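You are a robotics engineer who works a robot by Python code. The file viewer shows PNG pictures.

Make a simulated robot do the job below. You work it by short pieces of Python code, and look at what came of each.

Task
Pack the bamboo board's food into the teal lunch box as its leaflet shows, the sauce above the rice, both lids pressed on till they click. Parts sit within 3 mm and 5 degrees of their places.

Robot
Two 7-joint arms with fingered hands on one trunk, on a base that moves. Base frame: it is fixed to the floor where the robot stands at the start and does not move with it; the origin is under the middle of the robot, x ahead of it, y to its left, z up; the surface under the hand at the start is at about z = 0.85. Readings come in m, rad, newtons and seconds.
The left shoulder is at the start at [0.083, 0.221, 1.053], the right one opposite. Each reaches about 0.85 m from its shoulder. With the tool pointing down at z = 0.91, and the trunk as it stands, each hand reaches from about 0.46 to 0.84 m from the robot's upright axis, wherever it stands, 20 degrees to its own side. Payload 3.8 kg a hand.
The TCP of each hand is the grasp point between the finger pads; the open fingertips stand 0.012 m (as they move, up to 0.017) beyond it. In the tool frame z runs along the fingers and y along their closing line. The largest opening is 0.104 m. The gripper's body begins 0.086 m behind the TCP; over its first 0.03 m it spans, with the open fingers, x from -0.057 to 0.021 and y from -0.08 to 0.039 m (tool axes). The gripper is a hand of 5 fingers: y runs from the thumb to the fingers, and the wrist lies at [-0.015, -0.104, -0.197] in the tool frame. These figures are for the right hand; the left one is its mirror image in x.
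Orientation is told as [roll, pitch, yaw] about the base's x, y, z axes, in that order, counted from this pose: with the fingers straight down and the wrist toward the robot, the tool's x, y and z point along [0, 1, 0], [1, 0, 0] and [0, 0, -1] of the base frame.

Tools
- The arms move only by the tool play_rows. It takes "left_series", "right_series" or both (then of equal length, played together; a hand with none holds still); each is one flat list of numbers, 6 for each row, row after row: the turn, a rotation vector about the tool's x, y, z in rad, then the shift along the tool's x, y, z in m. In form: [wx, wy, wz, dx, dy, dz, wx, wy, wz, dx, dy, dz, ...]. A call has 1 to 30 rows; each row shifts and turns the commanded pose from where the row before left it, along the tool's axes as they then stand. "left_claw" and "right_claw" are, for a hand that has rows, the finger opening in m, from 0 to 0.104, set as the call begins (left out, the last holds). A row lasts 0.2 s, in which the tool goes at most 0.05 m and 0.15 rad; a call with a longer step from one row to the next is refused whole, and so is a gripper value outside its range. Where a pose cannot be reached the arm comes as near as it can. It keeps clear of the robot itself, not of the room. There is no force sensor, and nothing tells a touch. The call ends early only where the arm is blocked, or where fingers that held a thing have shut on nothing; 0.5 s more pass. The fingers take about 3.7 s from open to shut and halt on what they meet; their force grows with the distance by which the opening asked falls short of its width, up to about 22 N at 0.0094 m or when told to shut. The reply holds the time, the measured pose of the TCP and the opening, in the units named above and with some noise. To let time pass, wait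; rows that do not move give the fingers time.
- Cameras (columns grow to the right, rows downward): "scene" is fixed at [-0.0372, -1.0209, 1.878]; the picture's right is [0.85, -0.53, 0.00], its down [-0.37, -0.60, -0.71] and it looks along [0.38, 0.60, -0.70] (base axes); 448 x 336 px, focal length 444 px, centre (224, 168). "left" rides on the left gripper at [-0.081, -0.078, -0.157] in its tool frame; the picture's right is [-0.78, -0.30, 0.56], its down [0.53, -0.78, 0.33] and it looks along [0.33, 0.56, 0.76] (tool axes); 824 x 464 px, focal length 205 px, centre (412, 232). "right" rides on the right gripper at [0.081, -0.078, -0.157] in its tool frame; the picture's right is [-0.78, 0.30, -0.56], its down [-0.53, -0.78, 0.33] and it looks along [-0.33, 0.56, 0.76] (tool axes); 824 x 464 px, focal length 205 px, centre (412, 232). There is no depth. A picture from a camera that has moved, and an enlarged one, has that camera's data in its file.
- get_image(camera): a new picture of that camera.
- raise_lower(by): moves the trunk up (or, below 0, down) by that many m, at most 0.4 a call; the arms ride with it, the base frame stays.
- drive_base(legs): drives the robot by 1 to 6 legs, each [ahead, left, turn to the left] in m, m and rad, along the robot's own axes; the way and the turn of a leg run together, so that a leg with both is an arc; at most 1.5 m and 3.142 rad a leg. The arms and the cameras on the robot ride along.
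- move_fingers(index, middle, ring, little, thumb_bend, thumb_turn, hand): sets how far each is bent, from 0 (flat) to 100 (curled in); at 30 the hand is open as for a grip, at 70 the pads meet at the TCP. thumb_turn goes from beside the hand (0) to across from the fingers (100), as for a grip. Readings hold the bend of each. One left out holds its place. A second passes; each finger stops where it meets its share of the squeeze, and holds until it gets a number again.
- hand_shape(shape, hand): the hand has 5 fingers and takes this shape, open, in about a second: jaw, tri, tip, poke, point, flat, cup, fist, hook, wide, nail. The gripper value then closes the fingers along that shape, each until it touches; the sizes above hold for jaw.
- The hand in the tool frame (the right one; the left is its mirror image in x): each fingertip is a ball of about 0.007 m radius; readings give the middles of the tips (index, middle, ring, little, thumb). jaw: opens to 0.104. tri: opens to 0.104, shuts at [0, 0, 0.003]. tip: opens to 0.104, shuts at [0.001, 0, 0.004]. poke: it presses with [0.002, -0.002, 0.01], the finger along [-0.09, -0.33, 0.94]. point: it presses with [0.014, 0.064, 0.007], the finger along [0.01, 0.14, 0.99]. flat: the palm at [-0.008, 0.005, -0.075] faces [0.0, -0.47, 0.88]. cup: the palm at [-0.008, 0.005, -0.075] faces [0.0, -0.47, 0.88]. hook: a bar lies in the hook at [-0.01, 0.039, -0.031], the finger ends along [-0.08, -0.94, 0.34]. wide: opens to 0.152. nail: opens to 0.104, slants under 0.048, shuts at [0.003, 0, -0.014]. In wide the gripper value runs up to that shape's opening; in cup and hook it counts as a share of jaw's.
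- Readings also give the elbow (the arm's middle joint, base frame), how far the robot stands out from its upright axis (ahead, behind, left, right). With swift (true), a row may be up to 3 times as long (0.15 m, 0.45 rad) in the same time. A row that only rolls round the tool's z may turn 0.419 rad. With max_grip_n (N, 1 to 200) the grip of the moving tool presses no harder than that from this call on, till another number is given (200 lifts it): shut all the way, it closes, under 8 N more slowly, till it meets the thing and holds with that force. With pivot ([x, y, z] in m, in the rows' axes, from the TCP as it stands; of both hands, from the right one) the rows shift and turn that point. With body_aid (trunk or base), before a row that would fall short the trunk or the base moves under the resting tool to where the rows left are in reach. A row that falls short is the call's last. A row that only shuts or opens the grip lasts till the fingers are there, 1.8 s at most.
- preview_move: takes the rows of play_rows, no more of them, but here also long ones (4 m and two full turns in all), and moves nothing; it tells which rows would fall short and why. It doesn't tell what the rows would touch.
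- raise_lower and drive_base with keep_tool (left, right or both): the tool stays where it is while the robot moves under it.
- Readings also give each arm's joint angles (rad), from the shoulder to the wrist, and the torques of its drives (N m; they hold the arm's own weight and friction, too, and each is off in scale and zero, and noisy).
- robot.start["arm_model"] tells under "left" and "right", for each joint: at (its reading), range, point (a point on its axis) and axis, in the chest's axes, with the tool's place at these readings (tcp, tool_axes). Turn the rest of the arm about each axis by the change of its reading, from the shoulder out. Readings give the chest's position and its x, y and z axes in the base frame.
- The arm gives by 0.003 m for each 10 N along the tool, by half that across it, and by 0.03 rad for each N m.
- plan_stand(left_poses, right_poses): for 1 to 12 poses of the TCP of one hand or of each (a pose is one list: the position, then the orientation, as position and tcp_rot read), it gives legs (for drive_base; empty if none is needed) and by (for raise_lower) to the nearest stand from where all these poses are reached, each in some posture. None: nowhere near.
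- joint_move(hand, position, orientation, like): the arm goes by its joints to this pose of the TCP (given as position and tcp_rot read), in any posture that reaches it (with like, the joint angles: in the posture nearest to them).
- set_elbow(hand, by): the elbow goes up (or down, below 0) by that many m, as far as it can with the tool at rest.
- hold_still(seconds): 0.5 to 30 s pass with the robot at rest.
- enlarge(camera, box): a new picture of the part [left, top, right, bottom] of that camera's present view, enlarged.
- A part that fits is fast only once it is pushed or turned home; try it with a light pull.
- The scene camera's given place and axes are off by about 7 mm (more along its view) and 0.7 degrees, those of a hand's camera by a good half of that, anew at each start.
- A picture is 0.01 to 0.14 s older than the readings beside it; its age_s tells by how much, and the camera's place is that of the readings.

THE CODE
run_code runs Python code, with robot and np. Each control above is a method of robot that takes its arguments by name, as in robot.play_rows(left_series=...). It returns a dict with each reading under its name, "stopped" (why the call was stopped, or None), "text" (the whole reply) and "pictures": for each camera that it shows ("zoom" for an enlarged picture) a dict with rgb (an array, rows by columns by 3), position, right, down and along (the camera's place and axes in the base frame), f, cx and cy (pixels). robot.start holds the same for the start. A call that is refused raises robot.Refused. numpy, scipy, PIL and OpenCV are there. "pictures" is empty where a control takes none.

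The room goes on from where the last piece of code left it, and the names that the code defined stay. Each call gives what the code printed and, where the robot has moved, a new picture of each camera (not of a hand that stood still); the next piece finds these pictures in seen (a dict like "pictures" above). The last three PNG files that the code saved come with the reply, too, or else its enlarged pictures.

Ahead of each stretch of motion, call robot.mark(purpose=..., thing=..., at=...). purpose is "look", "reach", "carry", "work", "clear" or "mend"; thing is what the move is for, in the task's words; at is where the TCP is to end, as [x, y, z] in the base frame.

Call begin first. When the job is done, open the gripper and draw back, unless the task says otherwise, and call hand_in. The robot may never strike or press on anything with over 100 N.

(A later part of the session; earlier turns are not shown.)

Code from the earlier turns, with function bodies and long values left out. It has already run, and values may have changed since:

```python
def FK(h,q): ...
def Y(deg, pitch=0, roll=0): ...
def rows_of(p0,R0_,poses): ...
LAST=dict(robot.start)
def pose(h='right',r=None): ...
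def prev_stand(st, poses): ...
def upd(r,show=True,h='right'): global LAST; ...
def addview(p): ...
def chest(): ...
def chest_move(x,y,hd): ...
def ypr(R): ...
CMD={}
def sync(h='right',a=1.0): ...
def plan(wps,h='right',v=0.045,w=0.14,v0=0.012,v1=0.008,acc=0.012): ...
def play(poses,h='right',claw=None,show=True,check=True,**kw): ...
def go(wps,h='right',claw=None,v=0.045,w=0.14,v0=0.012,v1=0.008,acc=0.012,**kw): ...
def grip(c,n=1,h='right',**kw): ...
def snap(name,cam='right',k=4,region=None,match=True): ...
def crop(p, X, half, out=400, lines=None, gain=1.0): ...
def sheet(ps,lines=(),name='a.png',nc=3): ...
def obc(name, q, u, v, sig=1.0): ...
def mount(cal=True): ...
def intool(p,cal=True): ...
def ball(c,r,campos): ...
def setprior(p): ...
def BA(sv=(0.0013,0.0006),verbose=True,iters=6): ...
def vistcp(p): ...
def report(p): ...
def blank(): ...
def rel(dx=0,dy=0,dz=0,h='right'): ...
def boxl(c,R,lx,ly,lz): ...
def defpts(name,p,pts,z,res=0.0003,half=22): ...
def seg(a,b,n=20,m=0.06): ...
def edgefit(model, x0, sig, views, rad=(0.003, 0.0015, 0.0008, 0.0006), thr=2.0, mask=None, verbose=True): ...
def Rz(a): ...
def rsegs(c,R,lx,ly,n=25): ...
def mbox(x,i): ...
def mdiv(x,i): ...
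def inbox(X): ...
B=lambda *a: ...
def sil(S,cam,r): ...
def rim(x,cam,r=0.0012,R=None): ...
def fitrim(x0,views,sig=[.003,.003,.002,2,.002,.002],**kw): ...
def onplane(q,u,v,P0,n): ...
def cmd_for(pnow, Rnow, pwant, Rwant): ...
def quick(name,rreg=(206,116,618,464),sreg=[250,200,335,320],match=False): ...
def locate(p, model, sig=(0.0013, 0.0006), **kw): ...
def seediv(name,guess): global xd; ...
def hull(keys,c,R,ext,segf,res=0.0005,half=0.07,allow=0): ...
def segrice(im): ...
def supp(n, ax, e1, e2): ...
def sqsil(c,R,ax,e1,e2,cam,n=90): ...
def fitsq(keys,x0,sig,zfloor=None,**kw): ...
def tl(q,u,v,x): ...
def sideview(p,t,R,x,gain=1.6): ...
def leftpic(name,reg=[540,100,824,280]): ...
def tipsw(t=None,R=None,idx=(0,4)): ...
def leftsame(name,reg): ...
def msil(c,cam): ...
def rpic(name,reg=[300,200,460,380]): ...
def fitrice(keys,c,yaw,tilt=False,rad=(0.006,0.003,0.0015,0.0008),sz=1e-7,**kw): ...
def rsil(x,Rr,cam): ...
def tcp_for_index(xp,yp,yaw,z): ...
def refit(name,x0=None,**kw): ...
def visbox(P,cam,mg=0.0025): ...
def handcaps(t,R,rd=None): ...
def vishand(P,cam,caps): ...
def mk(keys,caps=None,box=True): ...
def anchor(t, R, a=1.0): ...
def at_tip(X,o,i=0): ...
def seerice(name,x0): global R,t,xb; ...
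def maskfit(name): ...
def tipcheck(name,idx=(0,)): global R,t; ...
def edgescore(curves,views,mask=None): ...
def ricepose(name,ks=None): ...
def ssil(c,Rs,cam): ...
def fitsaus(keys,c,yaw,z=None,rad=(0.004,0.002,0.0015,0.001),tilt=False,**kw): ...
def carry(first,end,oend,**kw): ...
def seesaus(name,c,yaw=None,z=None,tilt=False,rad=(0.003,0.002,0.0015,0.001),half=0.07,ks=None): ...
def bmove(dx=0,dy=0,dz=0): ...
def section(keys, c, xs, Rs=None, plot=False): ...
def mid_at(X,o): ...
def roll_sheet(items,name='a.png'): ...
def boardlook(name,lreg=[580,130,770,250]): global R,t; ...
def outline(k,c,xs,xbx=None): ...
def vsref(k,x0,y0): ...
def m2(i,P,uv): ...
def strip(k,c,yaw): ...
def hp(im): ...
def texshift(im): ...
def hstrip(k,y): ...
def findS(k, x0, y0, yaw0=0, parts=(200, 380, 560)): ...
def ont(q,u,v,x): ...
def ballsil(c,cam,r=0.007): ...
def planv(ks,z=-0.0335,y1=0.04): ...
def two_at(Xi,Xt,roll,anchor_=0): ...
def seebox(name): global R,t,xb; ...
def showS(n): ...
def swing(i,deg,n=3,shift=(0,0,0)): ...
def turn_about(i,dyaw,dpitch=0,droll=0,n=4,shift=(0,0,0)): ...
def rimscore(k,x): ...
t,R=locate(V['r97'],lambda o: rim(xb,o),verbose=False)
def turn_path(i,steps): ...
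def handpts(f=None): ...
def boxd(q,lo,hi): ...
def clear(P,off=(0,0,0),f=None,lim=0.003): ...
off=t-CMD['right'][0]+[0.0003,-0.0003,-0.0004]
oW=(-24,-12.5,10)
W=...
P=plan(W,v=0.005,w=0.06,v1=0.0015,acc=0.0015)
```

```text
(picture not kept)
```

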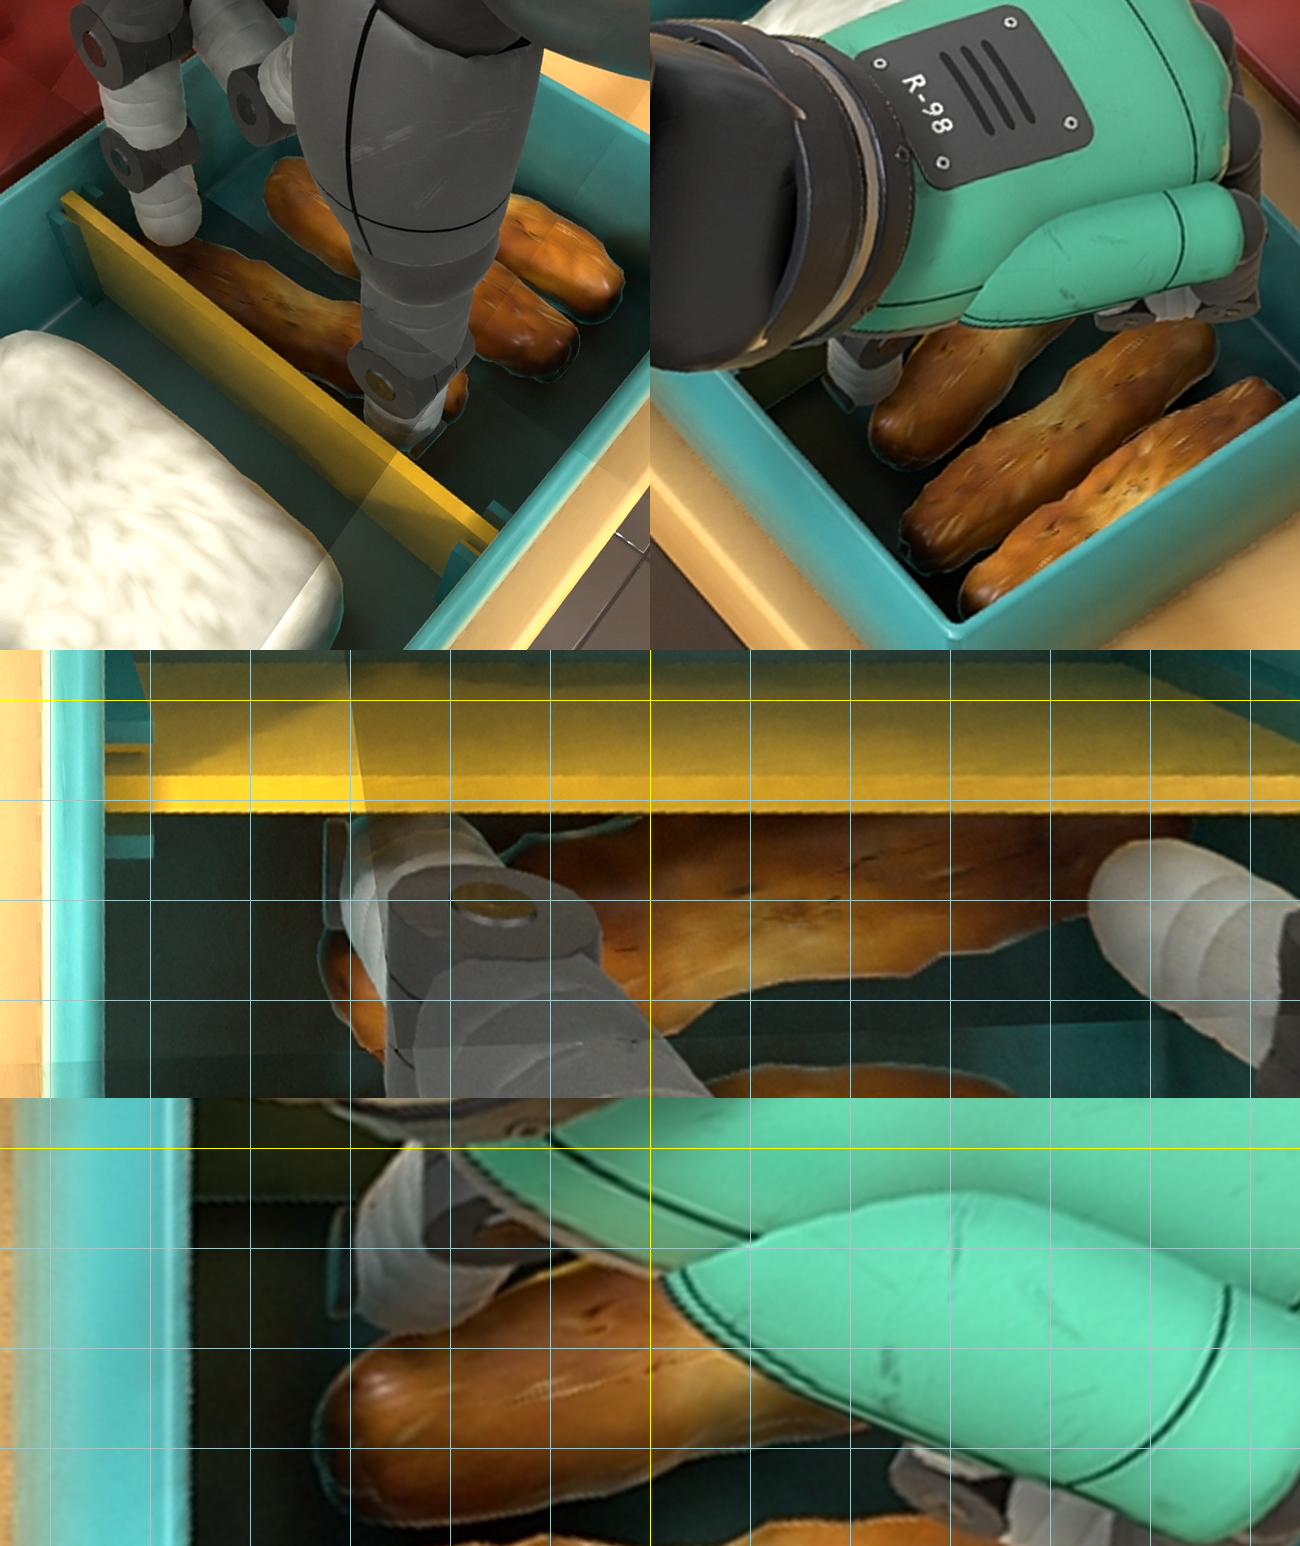

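```python
off=np.array([-0.0008,-0.0005,0.0009])
oW=(-17,1,15)
W=[(bmove(0,0.001,0.008),None),at_tip(B(0.030,-0.0115,-0.006)-off,(-19,-6,12),0),at_tip(B(0.0225,-0.0092,-0.0115)-off,oW,0),at_tip(B(0.022,-0.0089,-0.0155)-off,oW,0)]
P=plan(W,v=0.006,w=0.07,v1=0.002,acc=0.002); clear(P,off); print([[(inbox(a)*1000).round(0).tolist() for a in tipsw(p+off,Rr)] for p,Rr in P])
```

```text
clearances mm {('index', 'div'): np.float64(0.7), ('imid', 'div'): np.float64(1.5)}
[[[38.0, -11.0, -4.0], [-26.0, -15.0, -18.0]], [[35.0, -11.0, -3.0], [-29.0, -15.0, -15.0]], [[31.0, -11.0, -5.0], [-33.0, -16.0, -14.0]], [[28.0, -11.0, -7.0], [-37.0, -16.0, -13.0]], [[24.0, -10.0, -9.0], [-41.0, -16.0, -11.0]], [[22.0, -9.0, -13.0], [-43.0, -16.0, -13.0]], [[22.0, -9.0, -16.0], [-43.0, -16.0, -16.0]]]
at 294 s; pictures: none, as the robot has not moved
```

```python
play(P)
print(LAST['right_bend'],LAST['right_fingertips'])
seebox('108'); showS('108')
```

```text
t 295.9 stopped: None | pos [0.4498, -0.5804, 0.882] rpy [ 15.    0.8 -17.1] w 0.0496
   q [-0.721, 0.71, 1.47, 0.932, 1.475, -1.309, -0.817] tau [-5.84, 8.86, 3.81, 2.29, 0.6, 0.32, -0.09] elbow [0.2081, -0.3085, 1.091] base [0.1683, 0.1386, 0.346] chest [0.1546, 0.1331, 1.2409]
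   rows 7 meas-cmd mm [-1.5 -0.8  0.4] deg [-0.07 -0.2   0.01]
[69.0, 93.0, 95.0, 96.0, 33.0, 100.0] [[0.006, 0.0082, 0.0038], [-0.0087, -0.004, -0.0464], [-0.0248, -0.0072, -0.0553], [-0.038, -0.0085, -0.0618], [-0.0092, -0.0553, 0.0014]]
[ 0.44   -0.5636  0.8957 -9.4133]
seen tcp [ 0.4502 -0.5802  0.8822] [-16.93   0.82  14.91] | minus cmd [-1.2 -0.6  0.6] [ 0.07 -0.18 -0.09]
tips [array([ 21.7,  -9.1, -15.7]), array([-43.3, -16. , -16.4])] seen-read [0.4 0.2 0.2]
r108 [-0.0521  0.0334  0.1633]
s108 [-0.3923 -0.5234  0.9765]
at 296 s; pictures: scene, right, z.png, a.png
```

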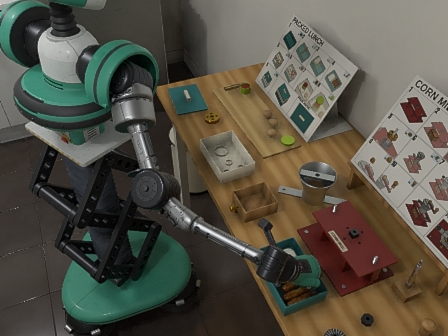

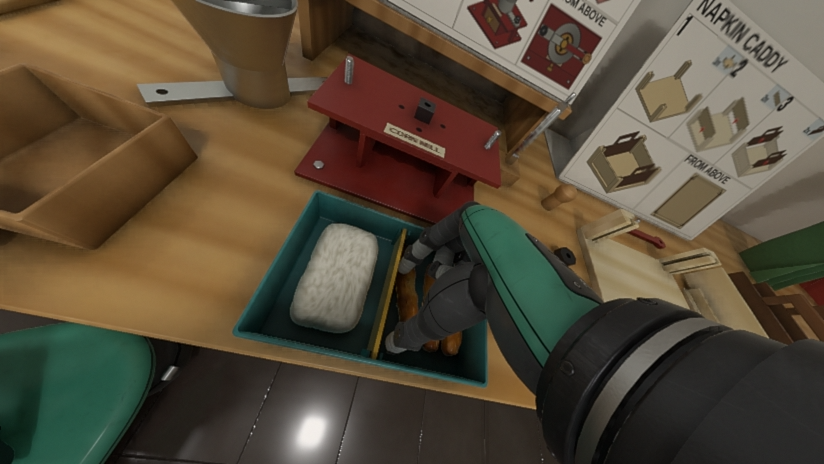

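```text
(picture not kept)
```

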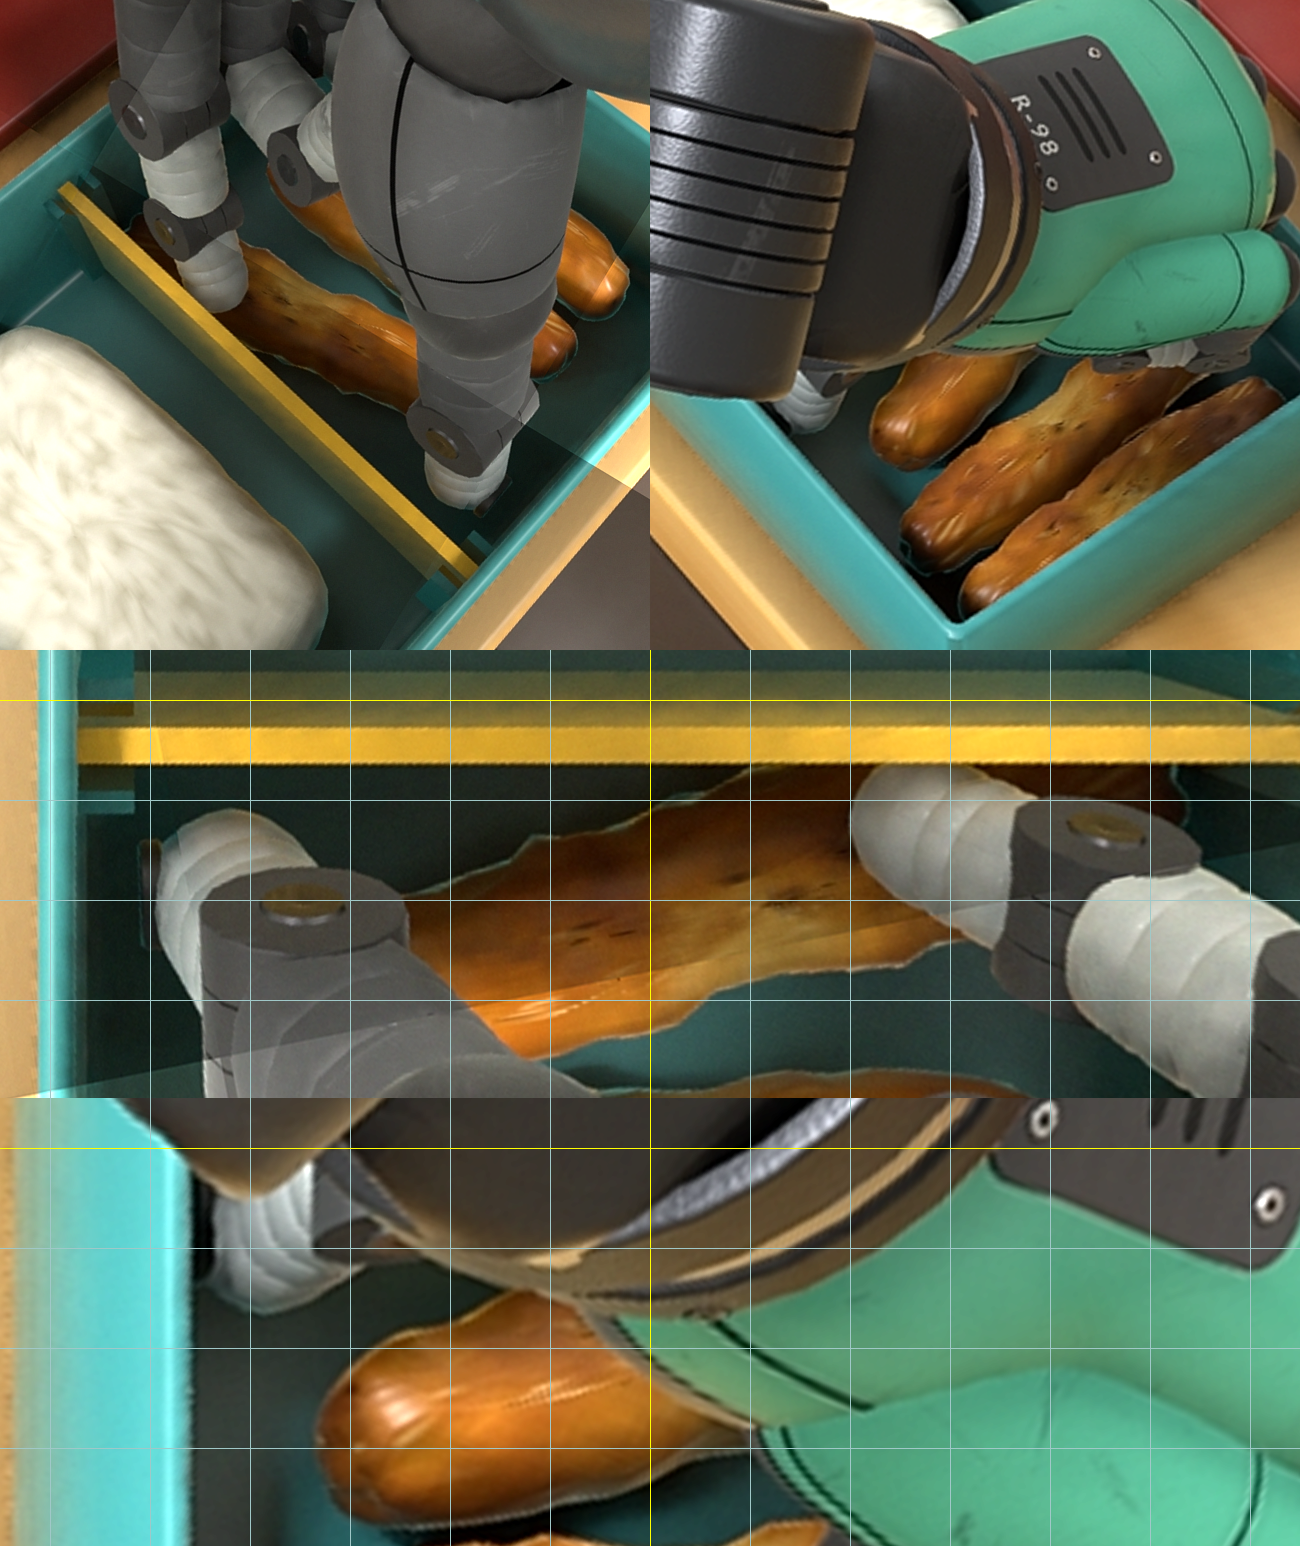

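```python
go([(bmove(-0.0012,0,-0.0015),None),(bmove(-0.003,-0.0003,-0.005),None)],v=0.0015)
print(LAST['right_bend'],LAST['right_fingertips'])
seebox('109'); showS('109')
```

```text
t 297.1 stopped: None | pos [0.447, -0.5818, 0.8815] rpy [ 15.1   0.6 -17.1] w 0.0479
   q [-0.719, 0.709, 1.471, 0.923, 1.477, -1.309, -0.829] tau [-6.51, 7.57, 2.96, 1.77, 0.27, 0.28, -0.15] elbow [0.2095, -0.3103, 1.0906] base [0.1682, 0.1386, 0.346] chest [0.1538, 0.133, 1.2413]
   rows 4 meas-cmd mm [-1.3 -2.4  4.9] deg [-0.07 -0.37  0.07]
[70.0, 93.0, 95.0, 96.0, 33.0, 100.0] [[0.0062, 0.0061, 0.0025], [-0.0087, -0.004, -0.0464], [-0.0248, -0.0072, -0.0553], [-0.038, -0.0085, -0.0618], [-0.0092, -0.0553, 0.0014]]
[ 0.4401 -0.5636  0.8957 -9.4459]
seen tcp [ 0.4473 -0.5805  0.8803] [-16.99   0.65  14.97] | minus cmd [-1.  -1.1  3.8] [ 0.01 -0.35 -0.03]
tips [array([ 16.8,  -9.7, -16.3]), array([-46.1, -16.7, -18.5])] seen-read [ 0.3  1.3 -1.2]
r109 [-0.0554  0.0326  0.1612]
s109 [-0.3921 -0.5236  0.9765]
at 297 s; pictures: scene, right, z.png, a.png
```

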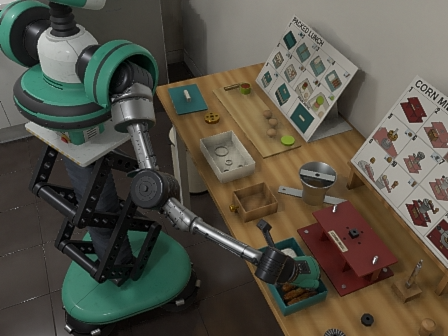

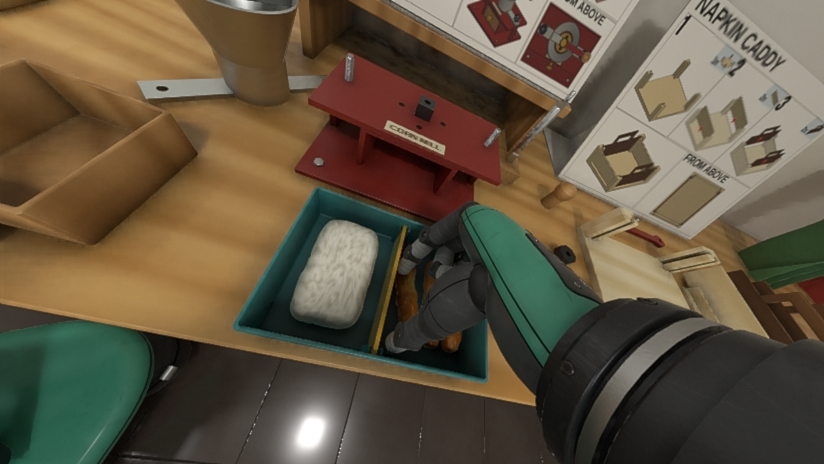

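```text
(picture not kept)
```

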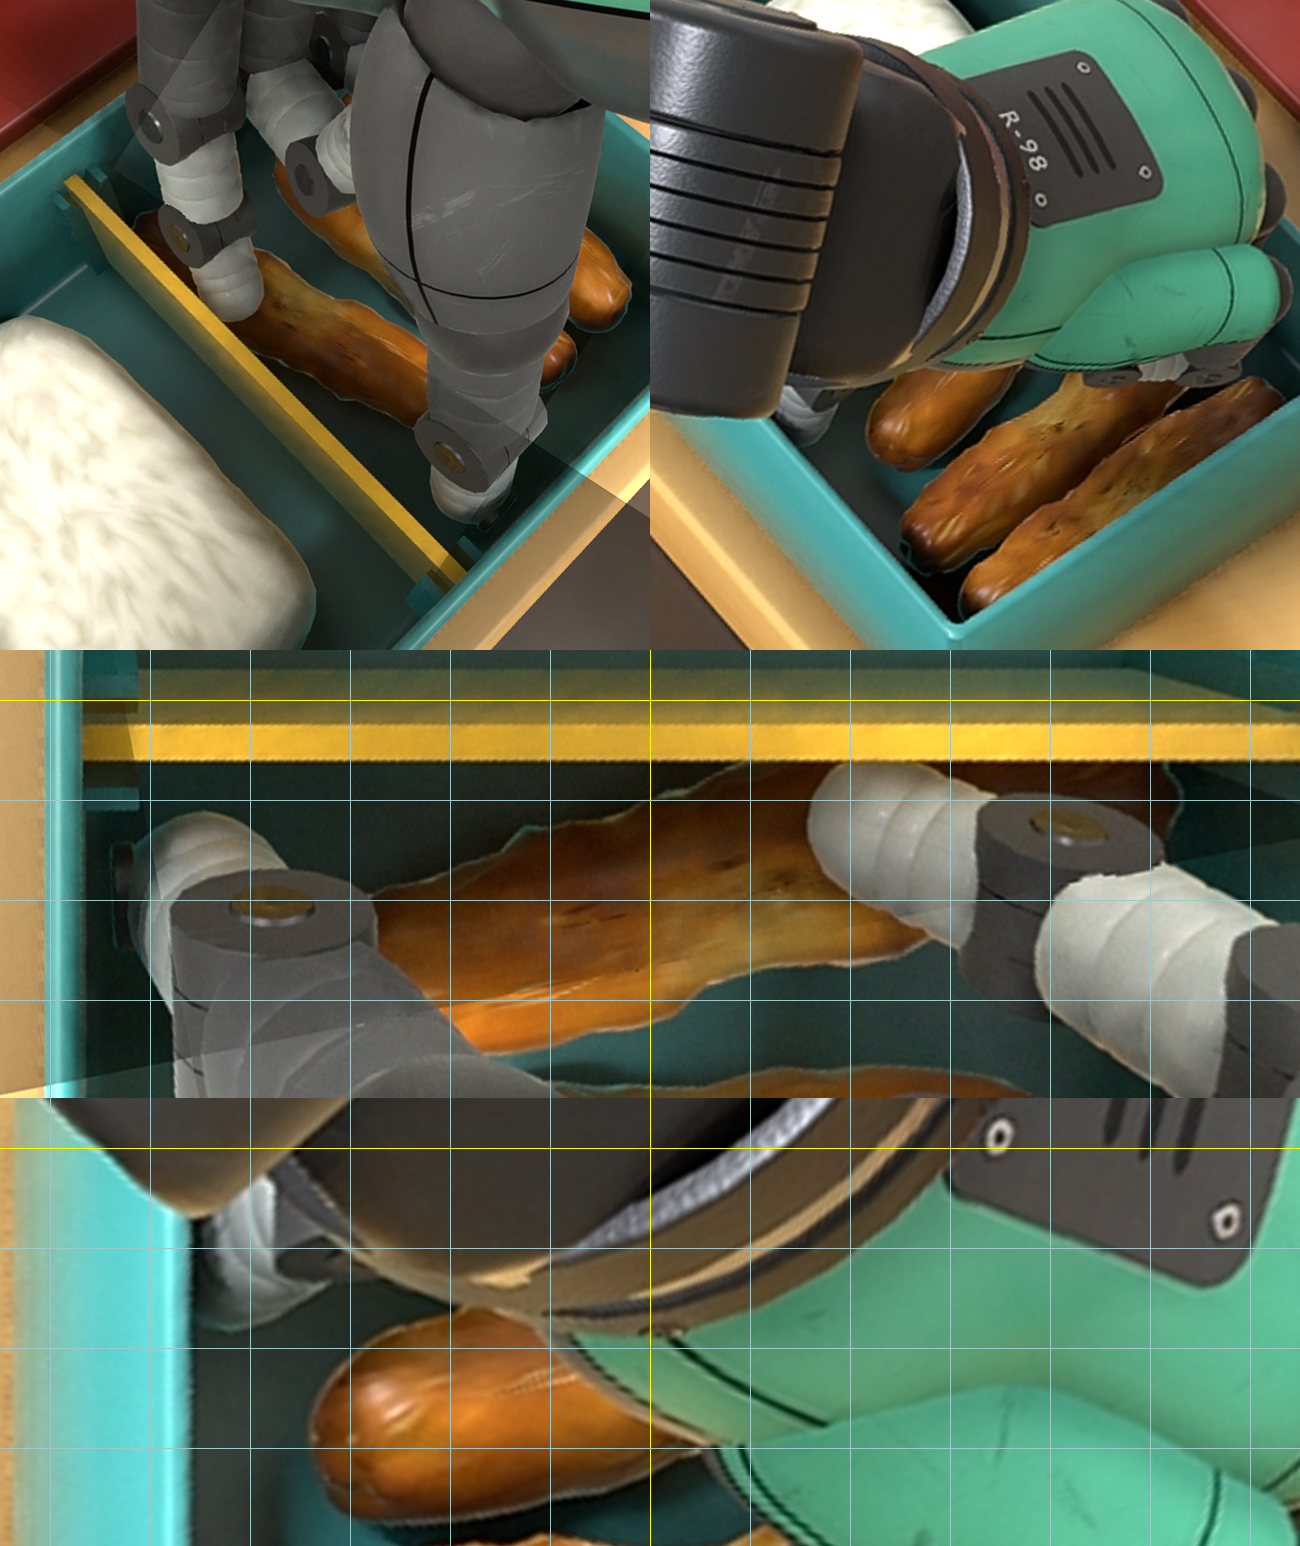

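```python
go([(bmove(0.0005,-0.004,0.0012),None)],v=0.0012)
print(LAST['right_bend'],LAST['right_fingertips'])
seebox('110'); showS('110')
```

```text
t 298.5 stopped: None | pos [0.4452, -0.5845, 0.8803] rpy [ 15.1   0.7 -17.1] w 0.0505
   q [-0.717, 0.726, 1.475, 0.892, 1.478, -1.311, -0.843] tau [-6.46, 7.82, 3.38, 2.28, 0.43, 0.3, -0.04] elbow [0.2155, -0.309, 1.0966] base [0.1682, 0.1385, 0.346] chest [0.154, 0.1327, 1.2412]
   rows 4 meas-cmd mm [-3.  -1.1  2.5] deg [-0.07 -0.31  0.07]
[70.0, 93.0, 95.0, 96.0, 33.0, 100.0] [[0.0072, 0.0091, 0.0025], [-0.0087, -0.004, -0.0464], [-0.0248, -0.0072, -0.0553], [-0.038, -0.0085, -0.0618], [-0.0092, -0.0553, 0.0014]]
[ 0.4401 -0.5637  0.8957 -9.4474]
seen tcp [ 0.4471 -0.584   0.8814] [-16.99   0.93  14.8 ] | minus cmd [-1.  -0.6  3.7] [ 0.01 -0.07 -0.2 ]
tips [array([ 20.3, -12.6, -15. ]), array([-45.7, -20.1, -17.1])] seen-read [1.9 0.5 1.1]
r110 [-0.0541  0.0295  0.1625]
s110 [-0.3921 -0.5235  0.9765]
at 299 s; pictures: scene, right, z.png, a.png
```

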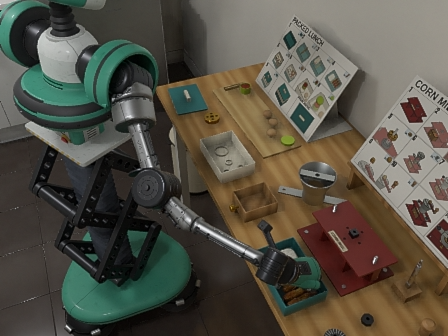

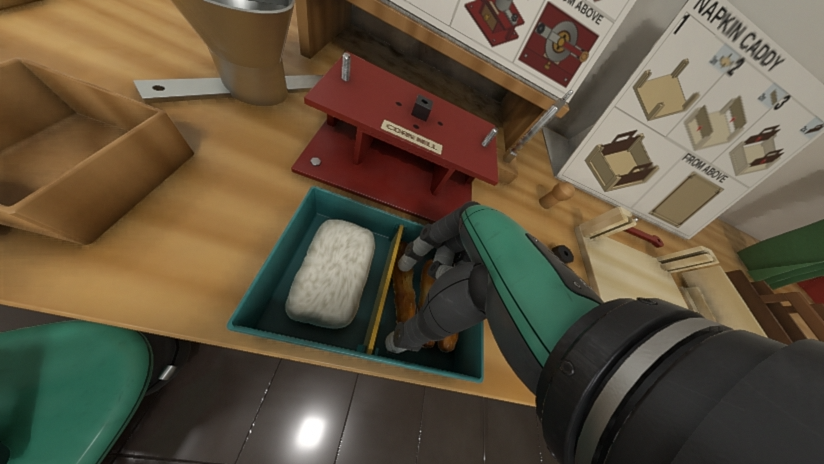

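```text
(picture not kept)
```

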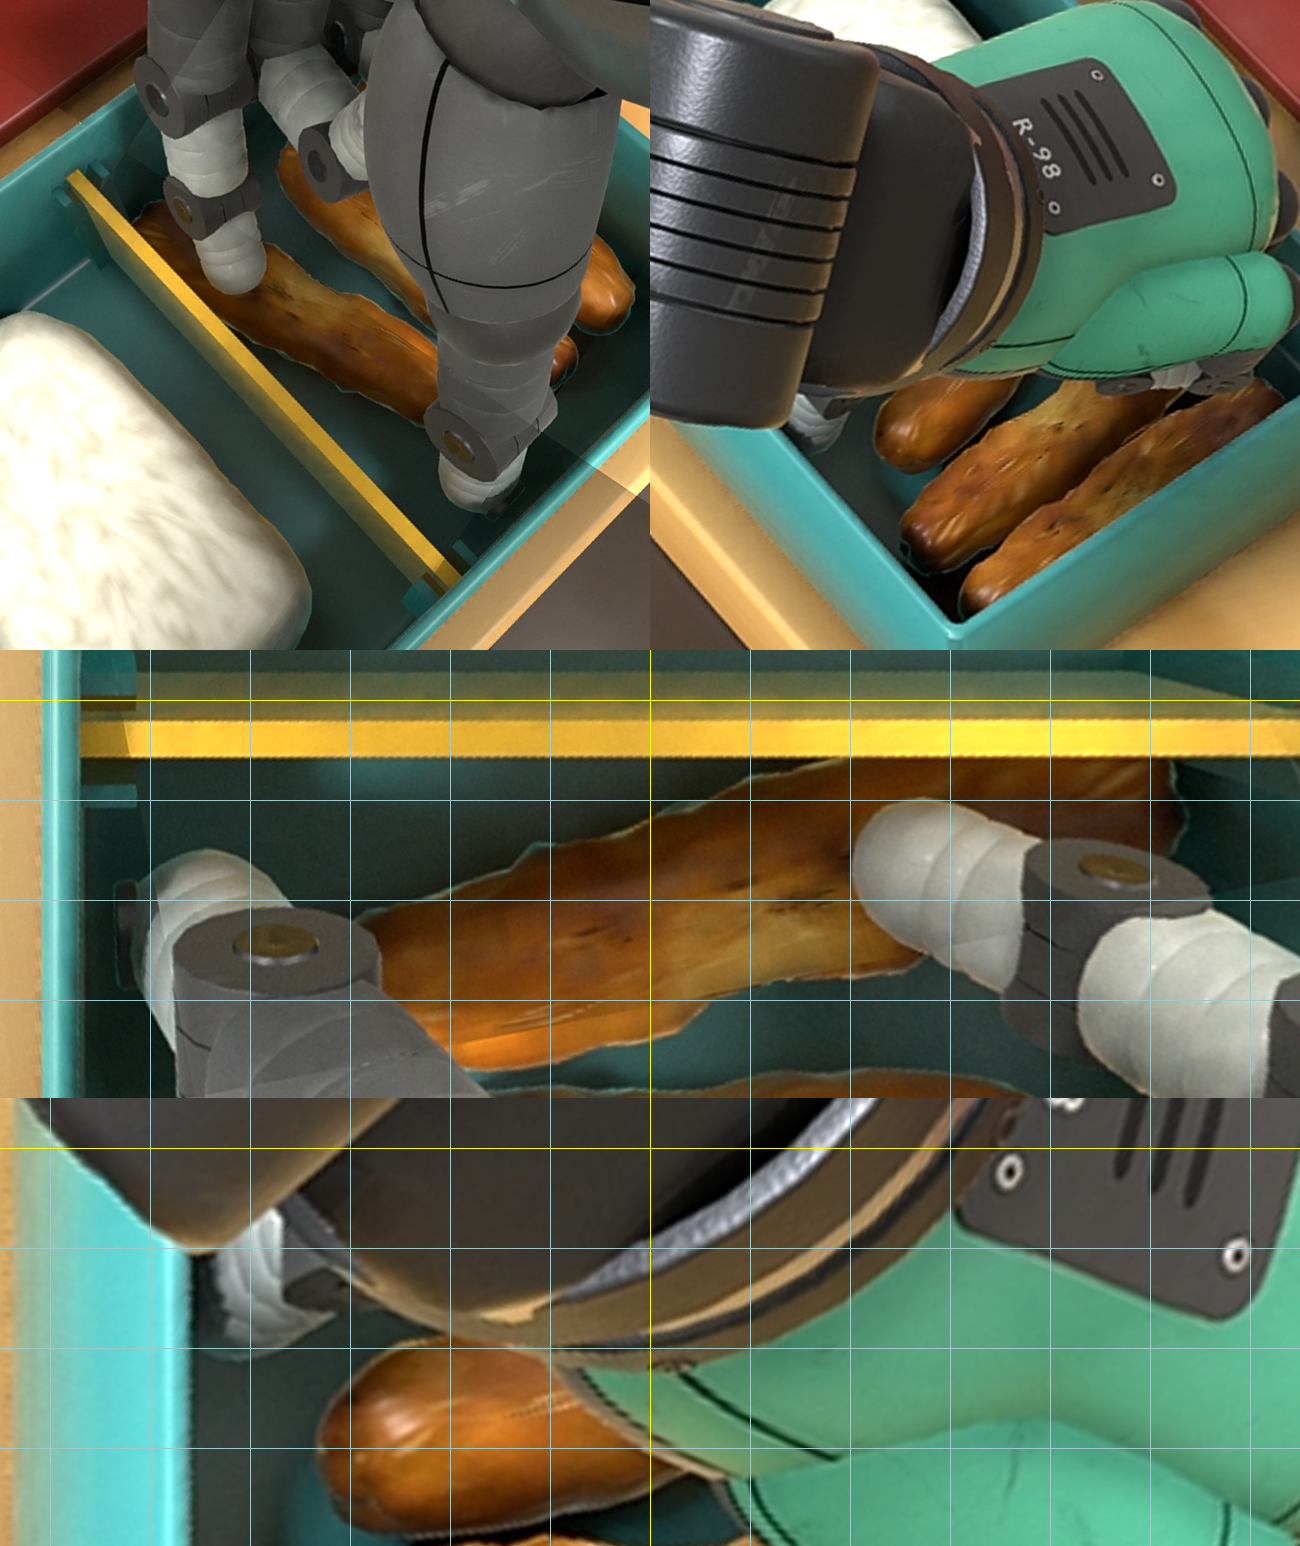

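```python
oW=(-14,14,10)
pT=B(0.008,-0.014,0.030)-Y(*oW)@[0.014,0.063,0.0]
P=plan([(bmove(0.002,0,0.012),None),(bmove(0,0,0.036),(-16,5,13)),(pT-off,oW)],v=0.015,w=0.1,v0=0.006,v1=0.005,acc=0.005); clear(P,off,lim=0.006); print([[(inbox(a)*1000).round(0).tolist() for a in tipsw(p+off,Rr)] for p,Rr in P])
play(P)
upd(robot.hand_shape(shape='point',hand='right')); print(LAST['right_bend'],LAST['right_fingertips'])
seebox('111'); showS('111'); findS('s111',0.010,-0.020,13.5)
```

```text
clearances mm {('thumb', '-x'): np.float64(5.5), ('tnail', '-x'): np.float64(3.6), ('index', 'div'): np.float64(4.2)}
[[[22.0, -12.0, -10.0], [-44.0, -20.0, -12.0]], [[22.0, -12.0, 2.0], [-44.0, -20.0, 1.0]], [[21.0, -12.0, 16.0], [-45.0, -21.0, 18.0]], [[13.0, -13.0, 27.0], [-52.0, -22.0, 33.0]], [[1.0, -13.0, 33.0], [-65.0, -23.0, 42.0]], [[-13.0, -14.0, 37.0], [-78.0, -25.0, 47.0]], [[-27.0, -15.0, 39.0], [-91.0, -26.0, 51.0]], [[-39.0, -16.0, 39.0], [-103.0, -27.0, 53.0]], [[-46.0, -16.0, 40.0], [-110.0, -27.0, 53.0]]]
t 301.1 stopped: None | pos [0.3812, -0.5779, 0.9376] rpy [  9.9  13.9 -14.1] w 0.0492
   q [-0.859, 0.682, 1.621, 1.101, 1.293, -1.559, -0.728] tau [-8.22, 7.67, 4.44, 2.04, 0.56, 0.21, -0.01] elbow [0.1827, -0.313, 1.1155] base [0.1682, 0.1386, 0.346] chest [0.1535, 0.1327, 1.242]
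   rows 9 meas-cmd mm [-2.  -1.2 -0.1] deg [-0.09 -0.13 -0.15]
t 302.7 stopped: None | pos [0.3812, -0.578, 0.9377] rpy [  9.9  13.9 -14.1] w 0.0
   q [-0.859, 0.684, 1.62, 1.101, 1.295, -1.559, -0.728] tau [-7.7, 7.13, 4.68, 2.2, 0.54, 0.27, -0.06] elbow [0.1827, -0.313, 1.1155] base [0.1682, 0.1386, 0.346] chest [0.1534, 0.1326, 1.242]
[27.0, 96.0, 96.0, 96.0, 100.0, 58.0] [[0.014, 0.0644, 0.0007], [-0.009, -0.0077, -0.0523], [-0.0255, -0.0097, -0.0572], [-0.0379, -0.01, -0.0616], [0.0193, 0.0321, -0.0272]]
[ 0.44   -0.5637  0.8957 -9.4456]
seen tcp [ 0.3818 -0.5777  0.9384] [-14.07  13.84   9.86] | minus cmd [-1.5 -0.9  0.7] [-0.07 -0.16 -0.14]
tips [array([  8.7, -14.6,  29. ]), array([-15.7, -12.2,  64.3])] seen-read [0.6 0.3 0.7]
r111 [-0.0806  0.0334  0.2268]
s111 [-0.392  -0.5235  0.9765]
s111 markings say (x, y, match): [(8.1, -21.5, 0.34), (11.7, -22.8, 0.43), (6.2, -27.0, 0.33)]
at 303 s; pictures: scene, right, z.png, a.png
```

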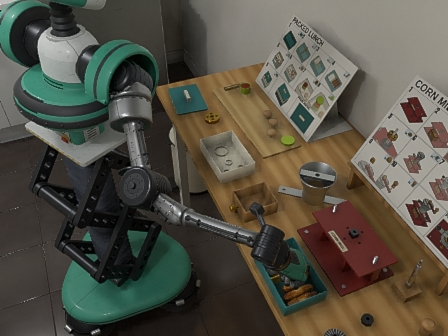

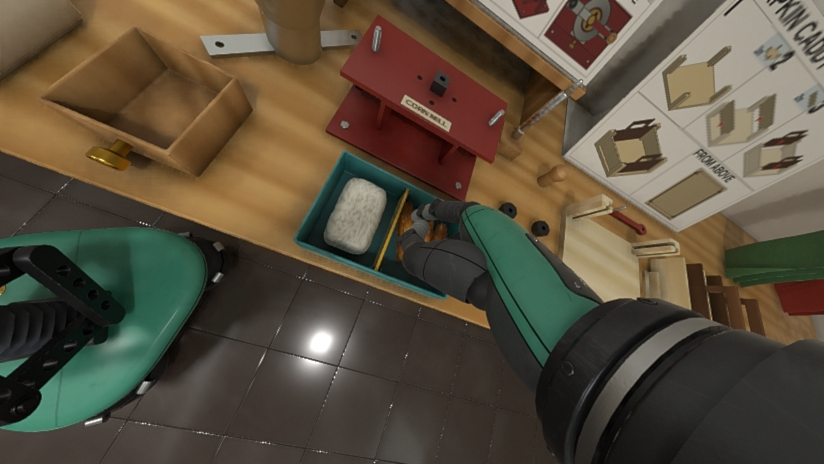

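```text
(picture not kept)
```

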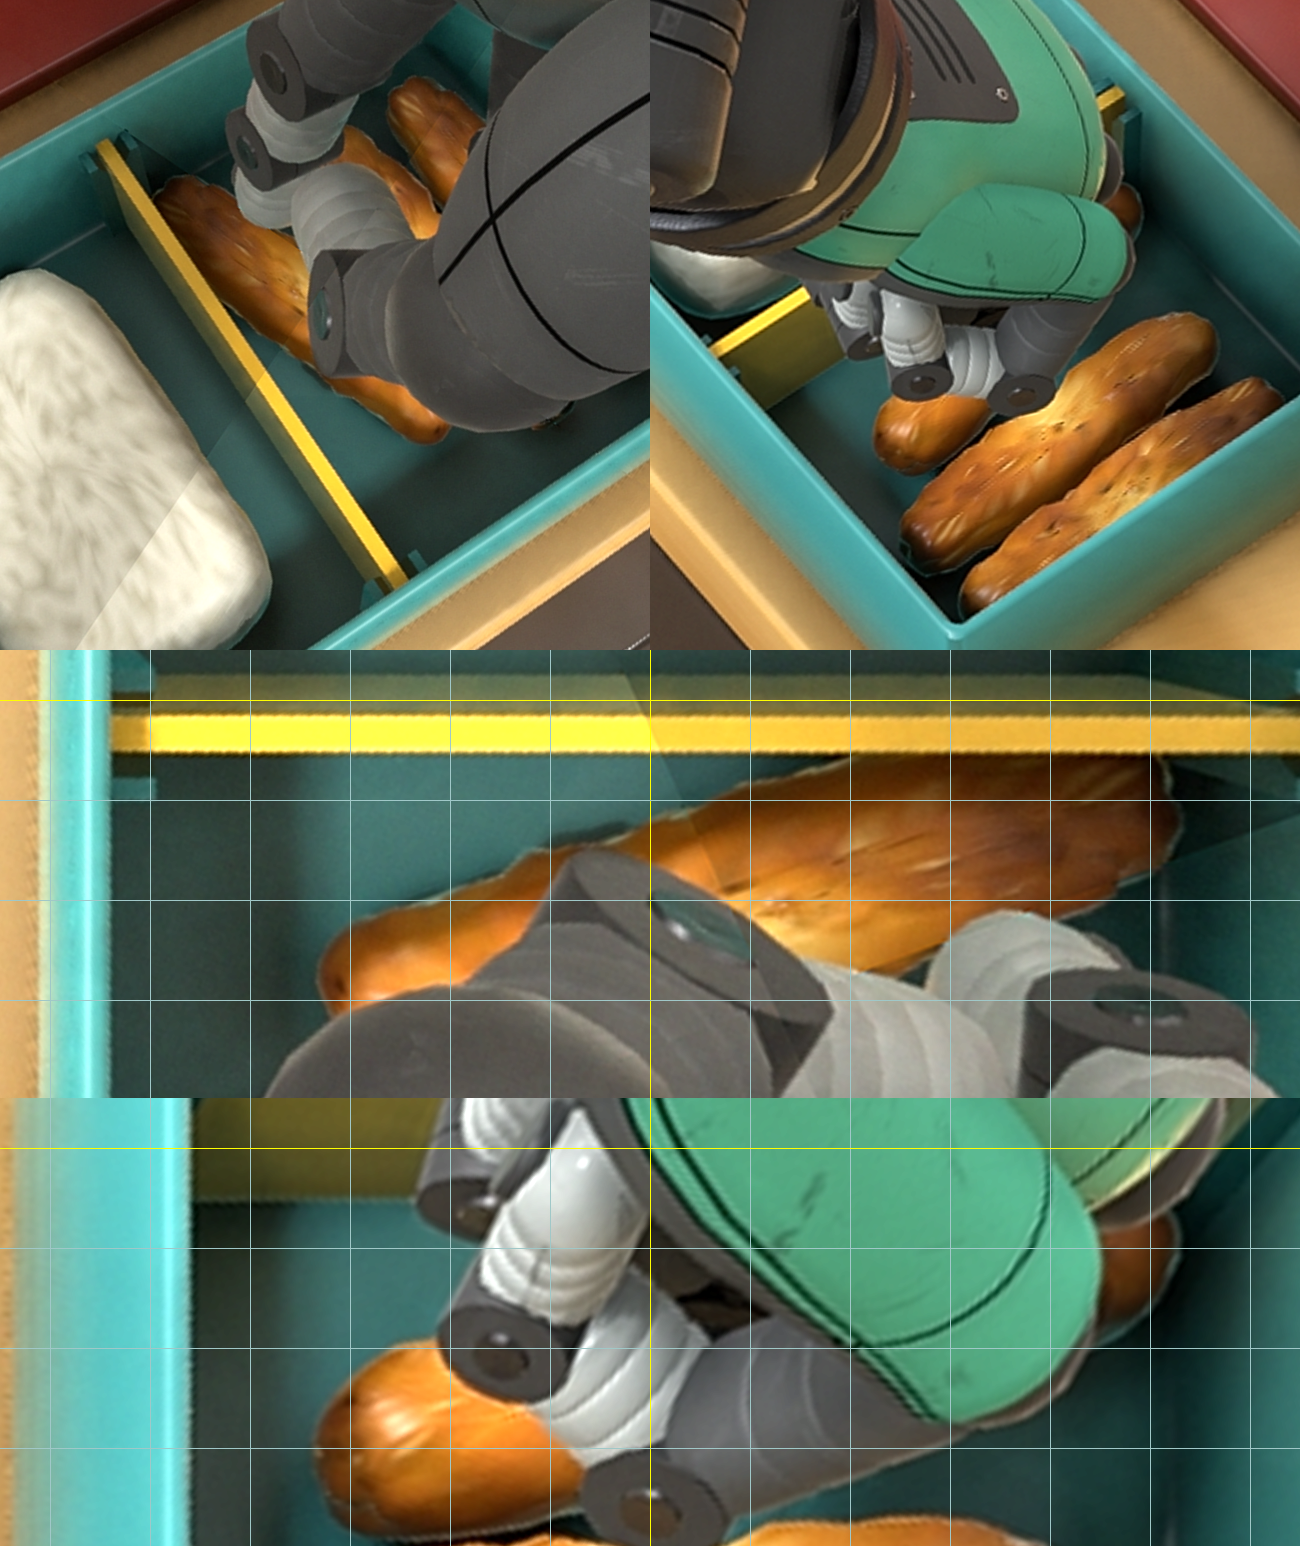

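```python
off=np.array([-0.0010,-0.0005,0.0008])
def F(x,y,z,o=None): return at_tip(B(x/1000,y/1000,z/1000)-off,oW if o is None else o,0)
go([F(6,-10,0),F(6,-9.2,-10),F(6,-9.0,-16)],v=0.008,v0=0.006,v1=0.002,acc=0.002)
print(LAST['right_bend'],LAST['right_fingertips'])
seebox('112'); showS('112')
```

```text
t 304.4 stopped: None | pos [0.379, -0.5737, 0.893] rpy [ 10.   13.9 -14.1] w 0.0
   q [-0.794, 0.648, 1.543, 1.072, 1.271, -1.485, -0.775] tau [-7.15, 7.4, 4.51, 2.46, 0.52, 0.32, -0.04] elbow [0.1849, -0.3055, 1.0945] base [0.1682, 0.1386, 0.346] chest [0.1535, 0.1326, 1.242]
   rows 7 meas-cmd mm [-2.1 -2.4  0.2] deg [-0.09 -0.13 -0.03]
[29.0, 100.0, 100.0, 100.0, 99.0, 87.0] [[0.0142, 0.0623, -0.0003], [-0.0082, -0.0074, -0.0573], [-0.025, -0.0101, -0.0635], [-0.0368, -0.01, -0.0671], [0.0187, 0.0305, -0.027]]
[ 0.44   -0.5637  0.8957 -9.4629]
seen tcp [ 0.38   -0.5724  0.8927] [-14.02  13.88   9.92] | minus cmd [-1.1 -1.1 -0.1] [-0.02 -0.12 -0.08]
tips [array([  4.3,  -9.5, -15.3]), array([-20. ,  -7.7,  18.6])] seen-read [ 1.   1.3 -0.3]
r112 [-0.0831  0.0381  0.1812]
s112 [-0.3918 -0.5236  0.9765]
at 304 s; pictures: scene, right, z.png, a.png
```

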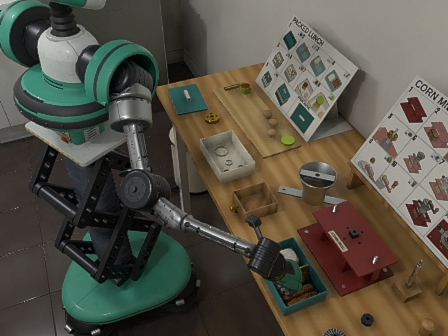

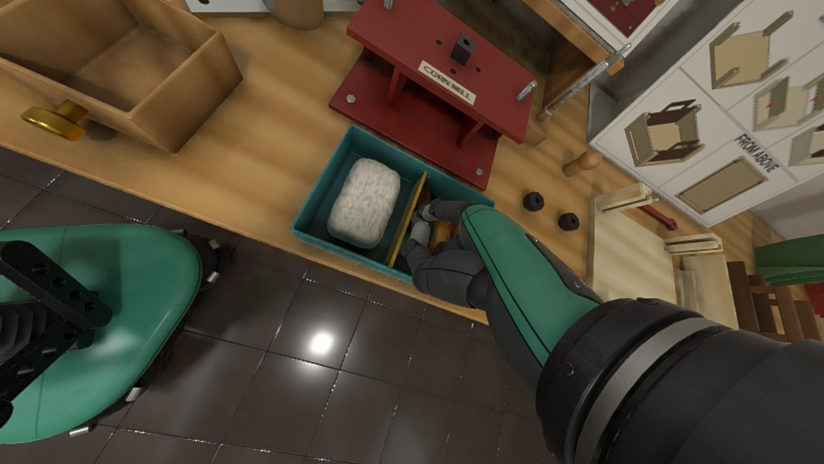

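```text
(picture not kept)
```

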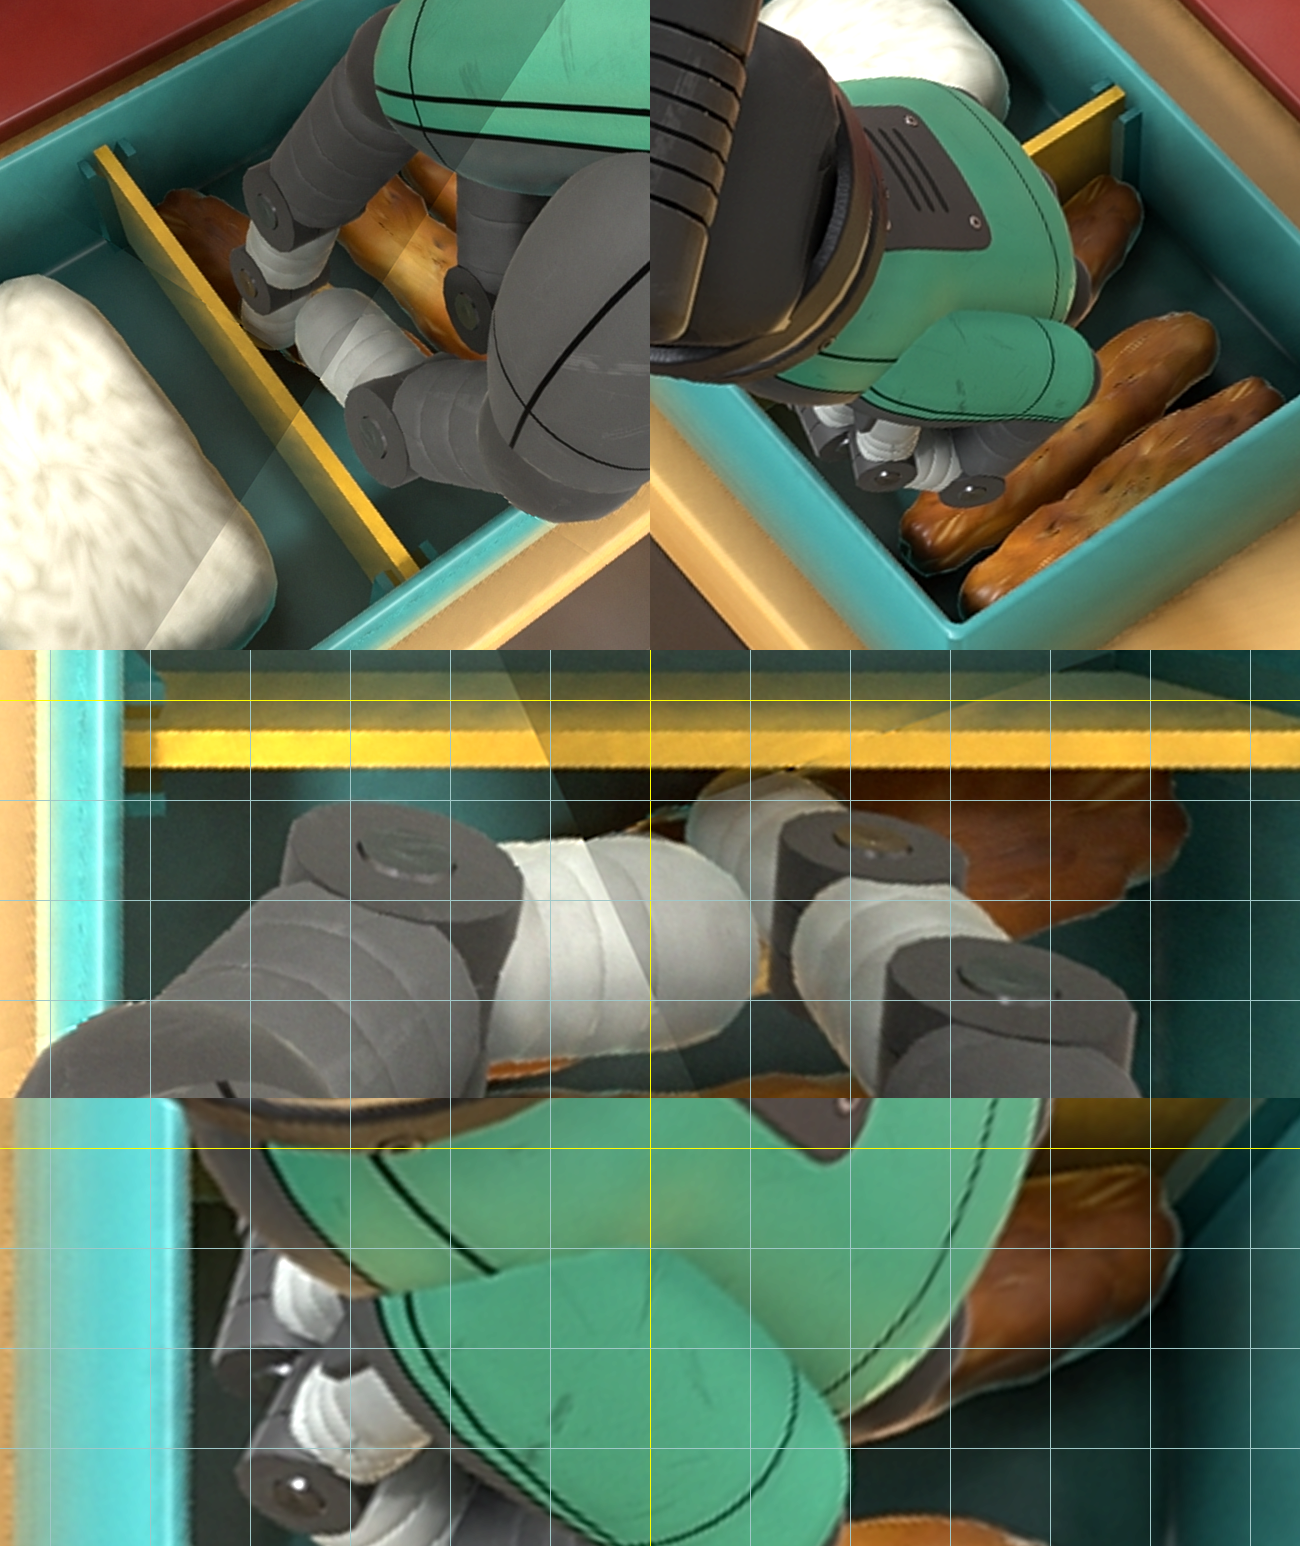

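```python
go([(bmove(0.0015,0.0003,-0.0045),None),(bmove(0.004,0.0001,-0.0065),None),(bmove(0.008,0,-0.0068),None)],v=0.002)
print(LAST['right_bend'],LAST['right_fingertips'])
seebox('113'); showS('113')
```

```text
t 306.1 stopped: None | pos [0.3876, -0.574, 0.8866] rpy [  9.9  13.9 -14.1] w 0.0
   q [-0.777, 0.667, 1.524, 1.044, 1.264, -1.47, -0.78] tau [-6.89, 8.06, 4.22, 2.23, 0.48, 0.25, 0.02] elbow [0.1878, -0.3037, 1.096] base [0.1682, 0.1386, 0.346] chest [0.1534, 0.1327, 1.242]
   rows 7 meas-cmd mm [-1.4 -1.4  0.6] deg [-0.09 -0.13 -0.15]
[29.0, 100.0, 100.0, 100.0, 99.0, 87.0] [[0.0142, 0.0623, -0.0003], [-0.0082, -0.0074, -0.0573], [-0.025, -0.0101, -0.0635], [-0.0368, -0.01, -0.0671], [0.0187, 0.0305, -0.027]]
[ 0.44   -0.5637  0.8957 -9.4348]
seen tcp [ 0.3874 -0.574   0.8866] [-14.01  13.92   9.82] | minus cmd [-1.5 -1.4  0.6] [-0.01 -0.08 -0.18]
tips [array([ 11.9,  -9.8, -21.5]), array([-12.4,  -8. ,  12.4])] seen-read [-0.2 -0.  -0. ]
r113 [-0.0753  0.0381  0.175 ]
s113 [-0.3921 -0.5234  0.9765]
at 306 s; pictures: scene, right, z.png, a.png
```

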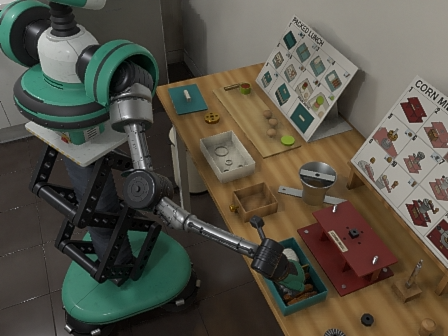

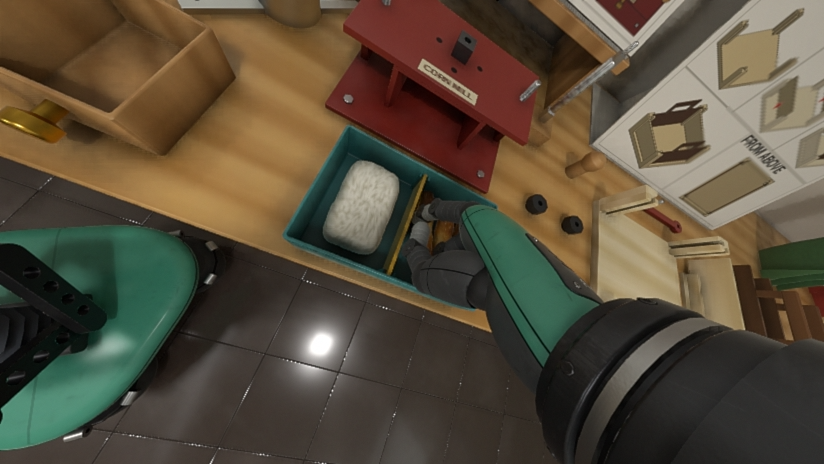

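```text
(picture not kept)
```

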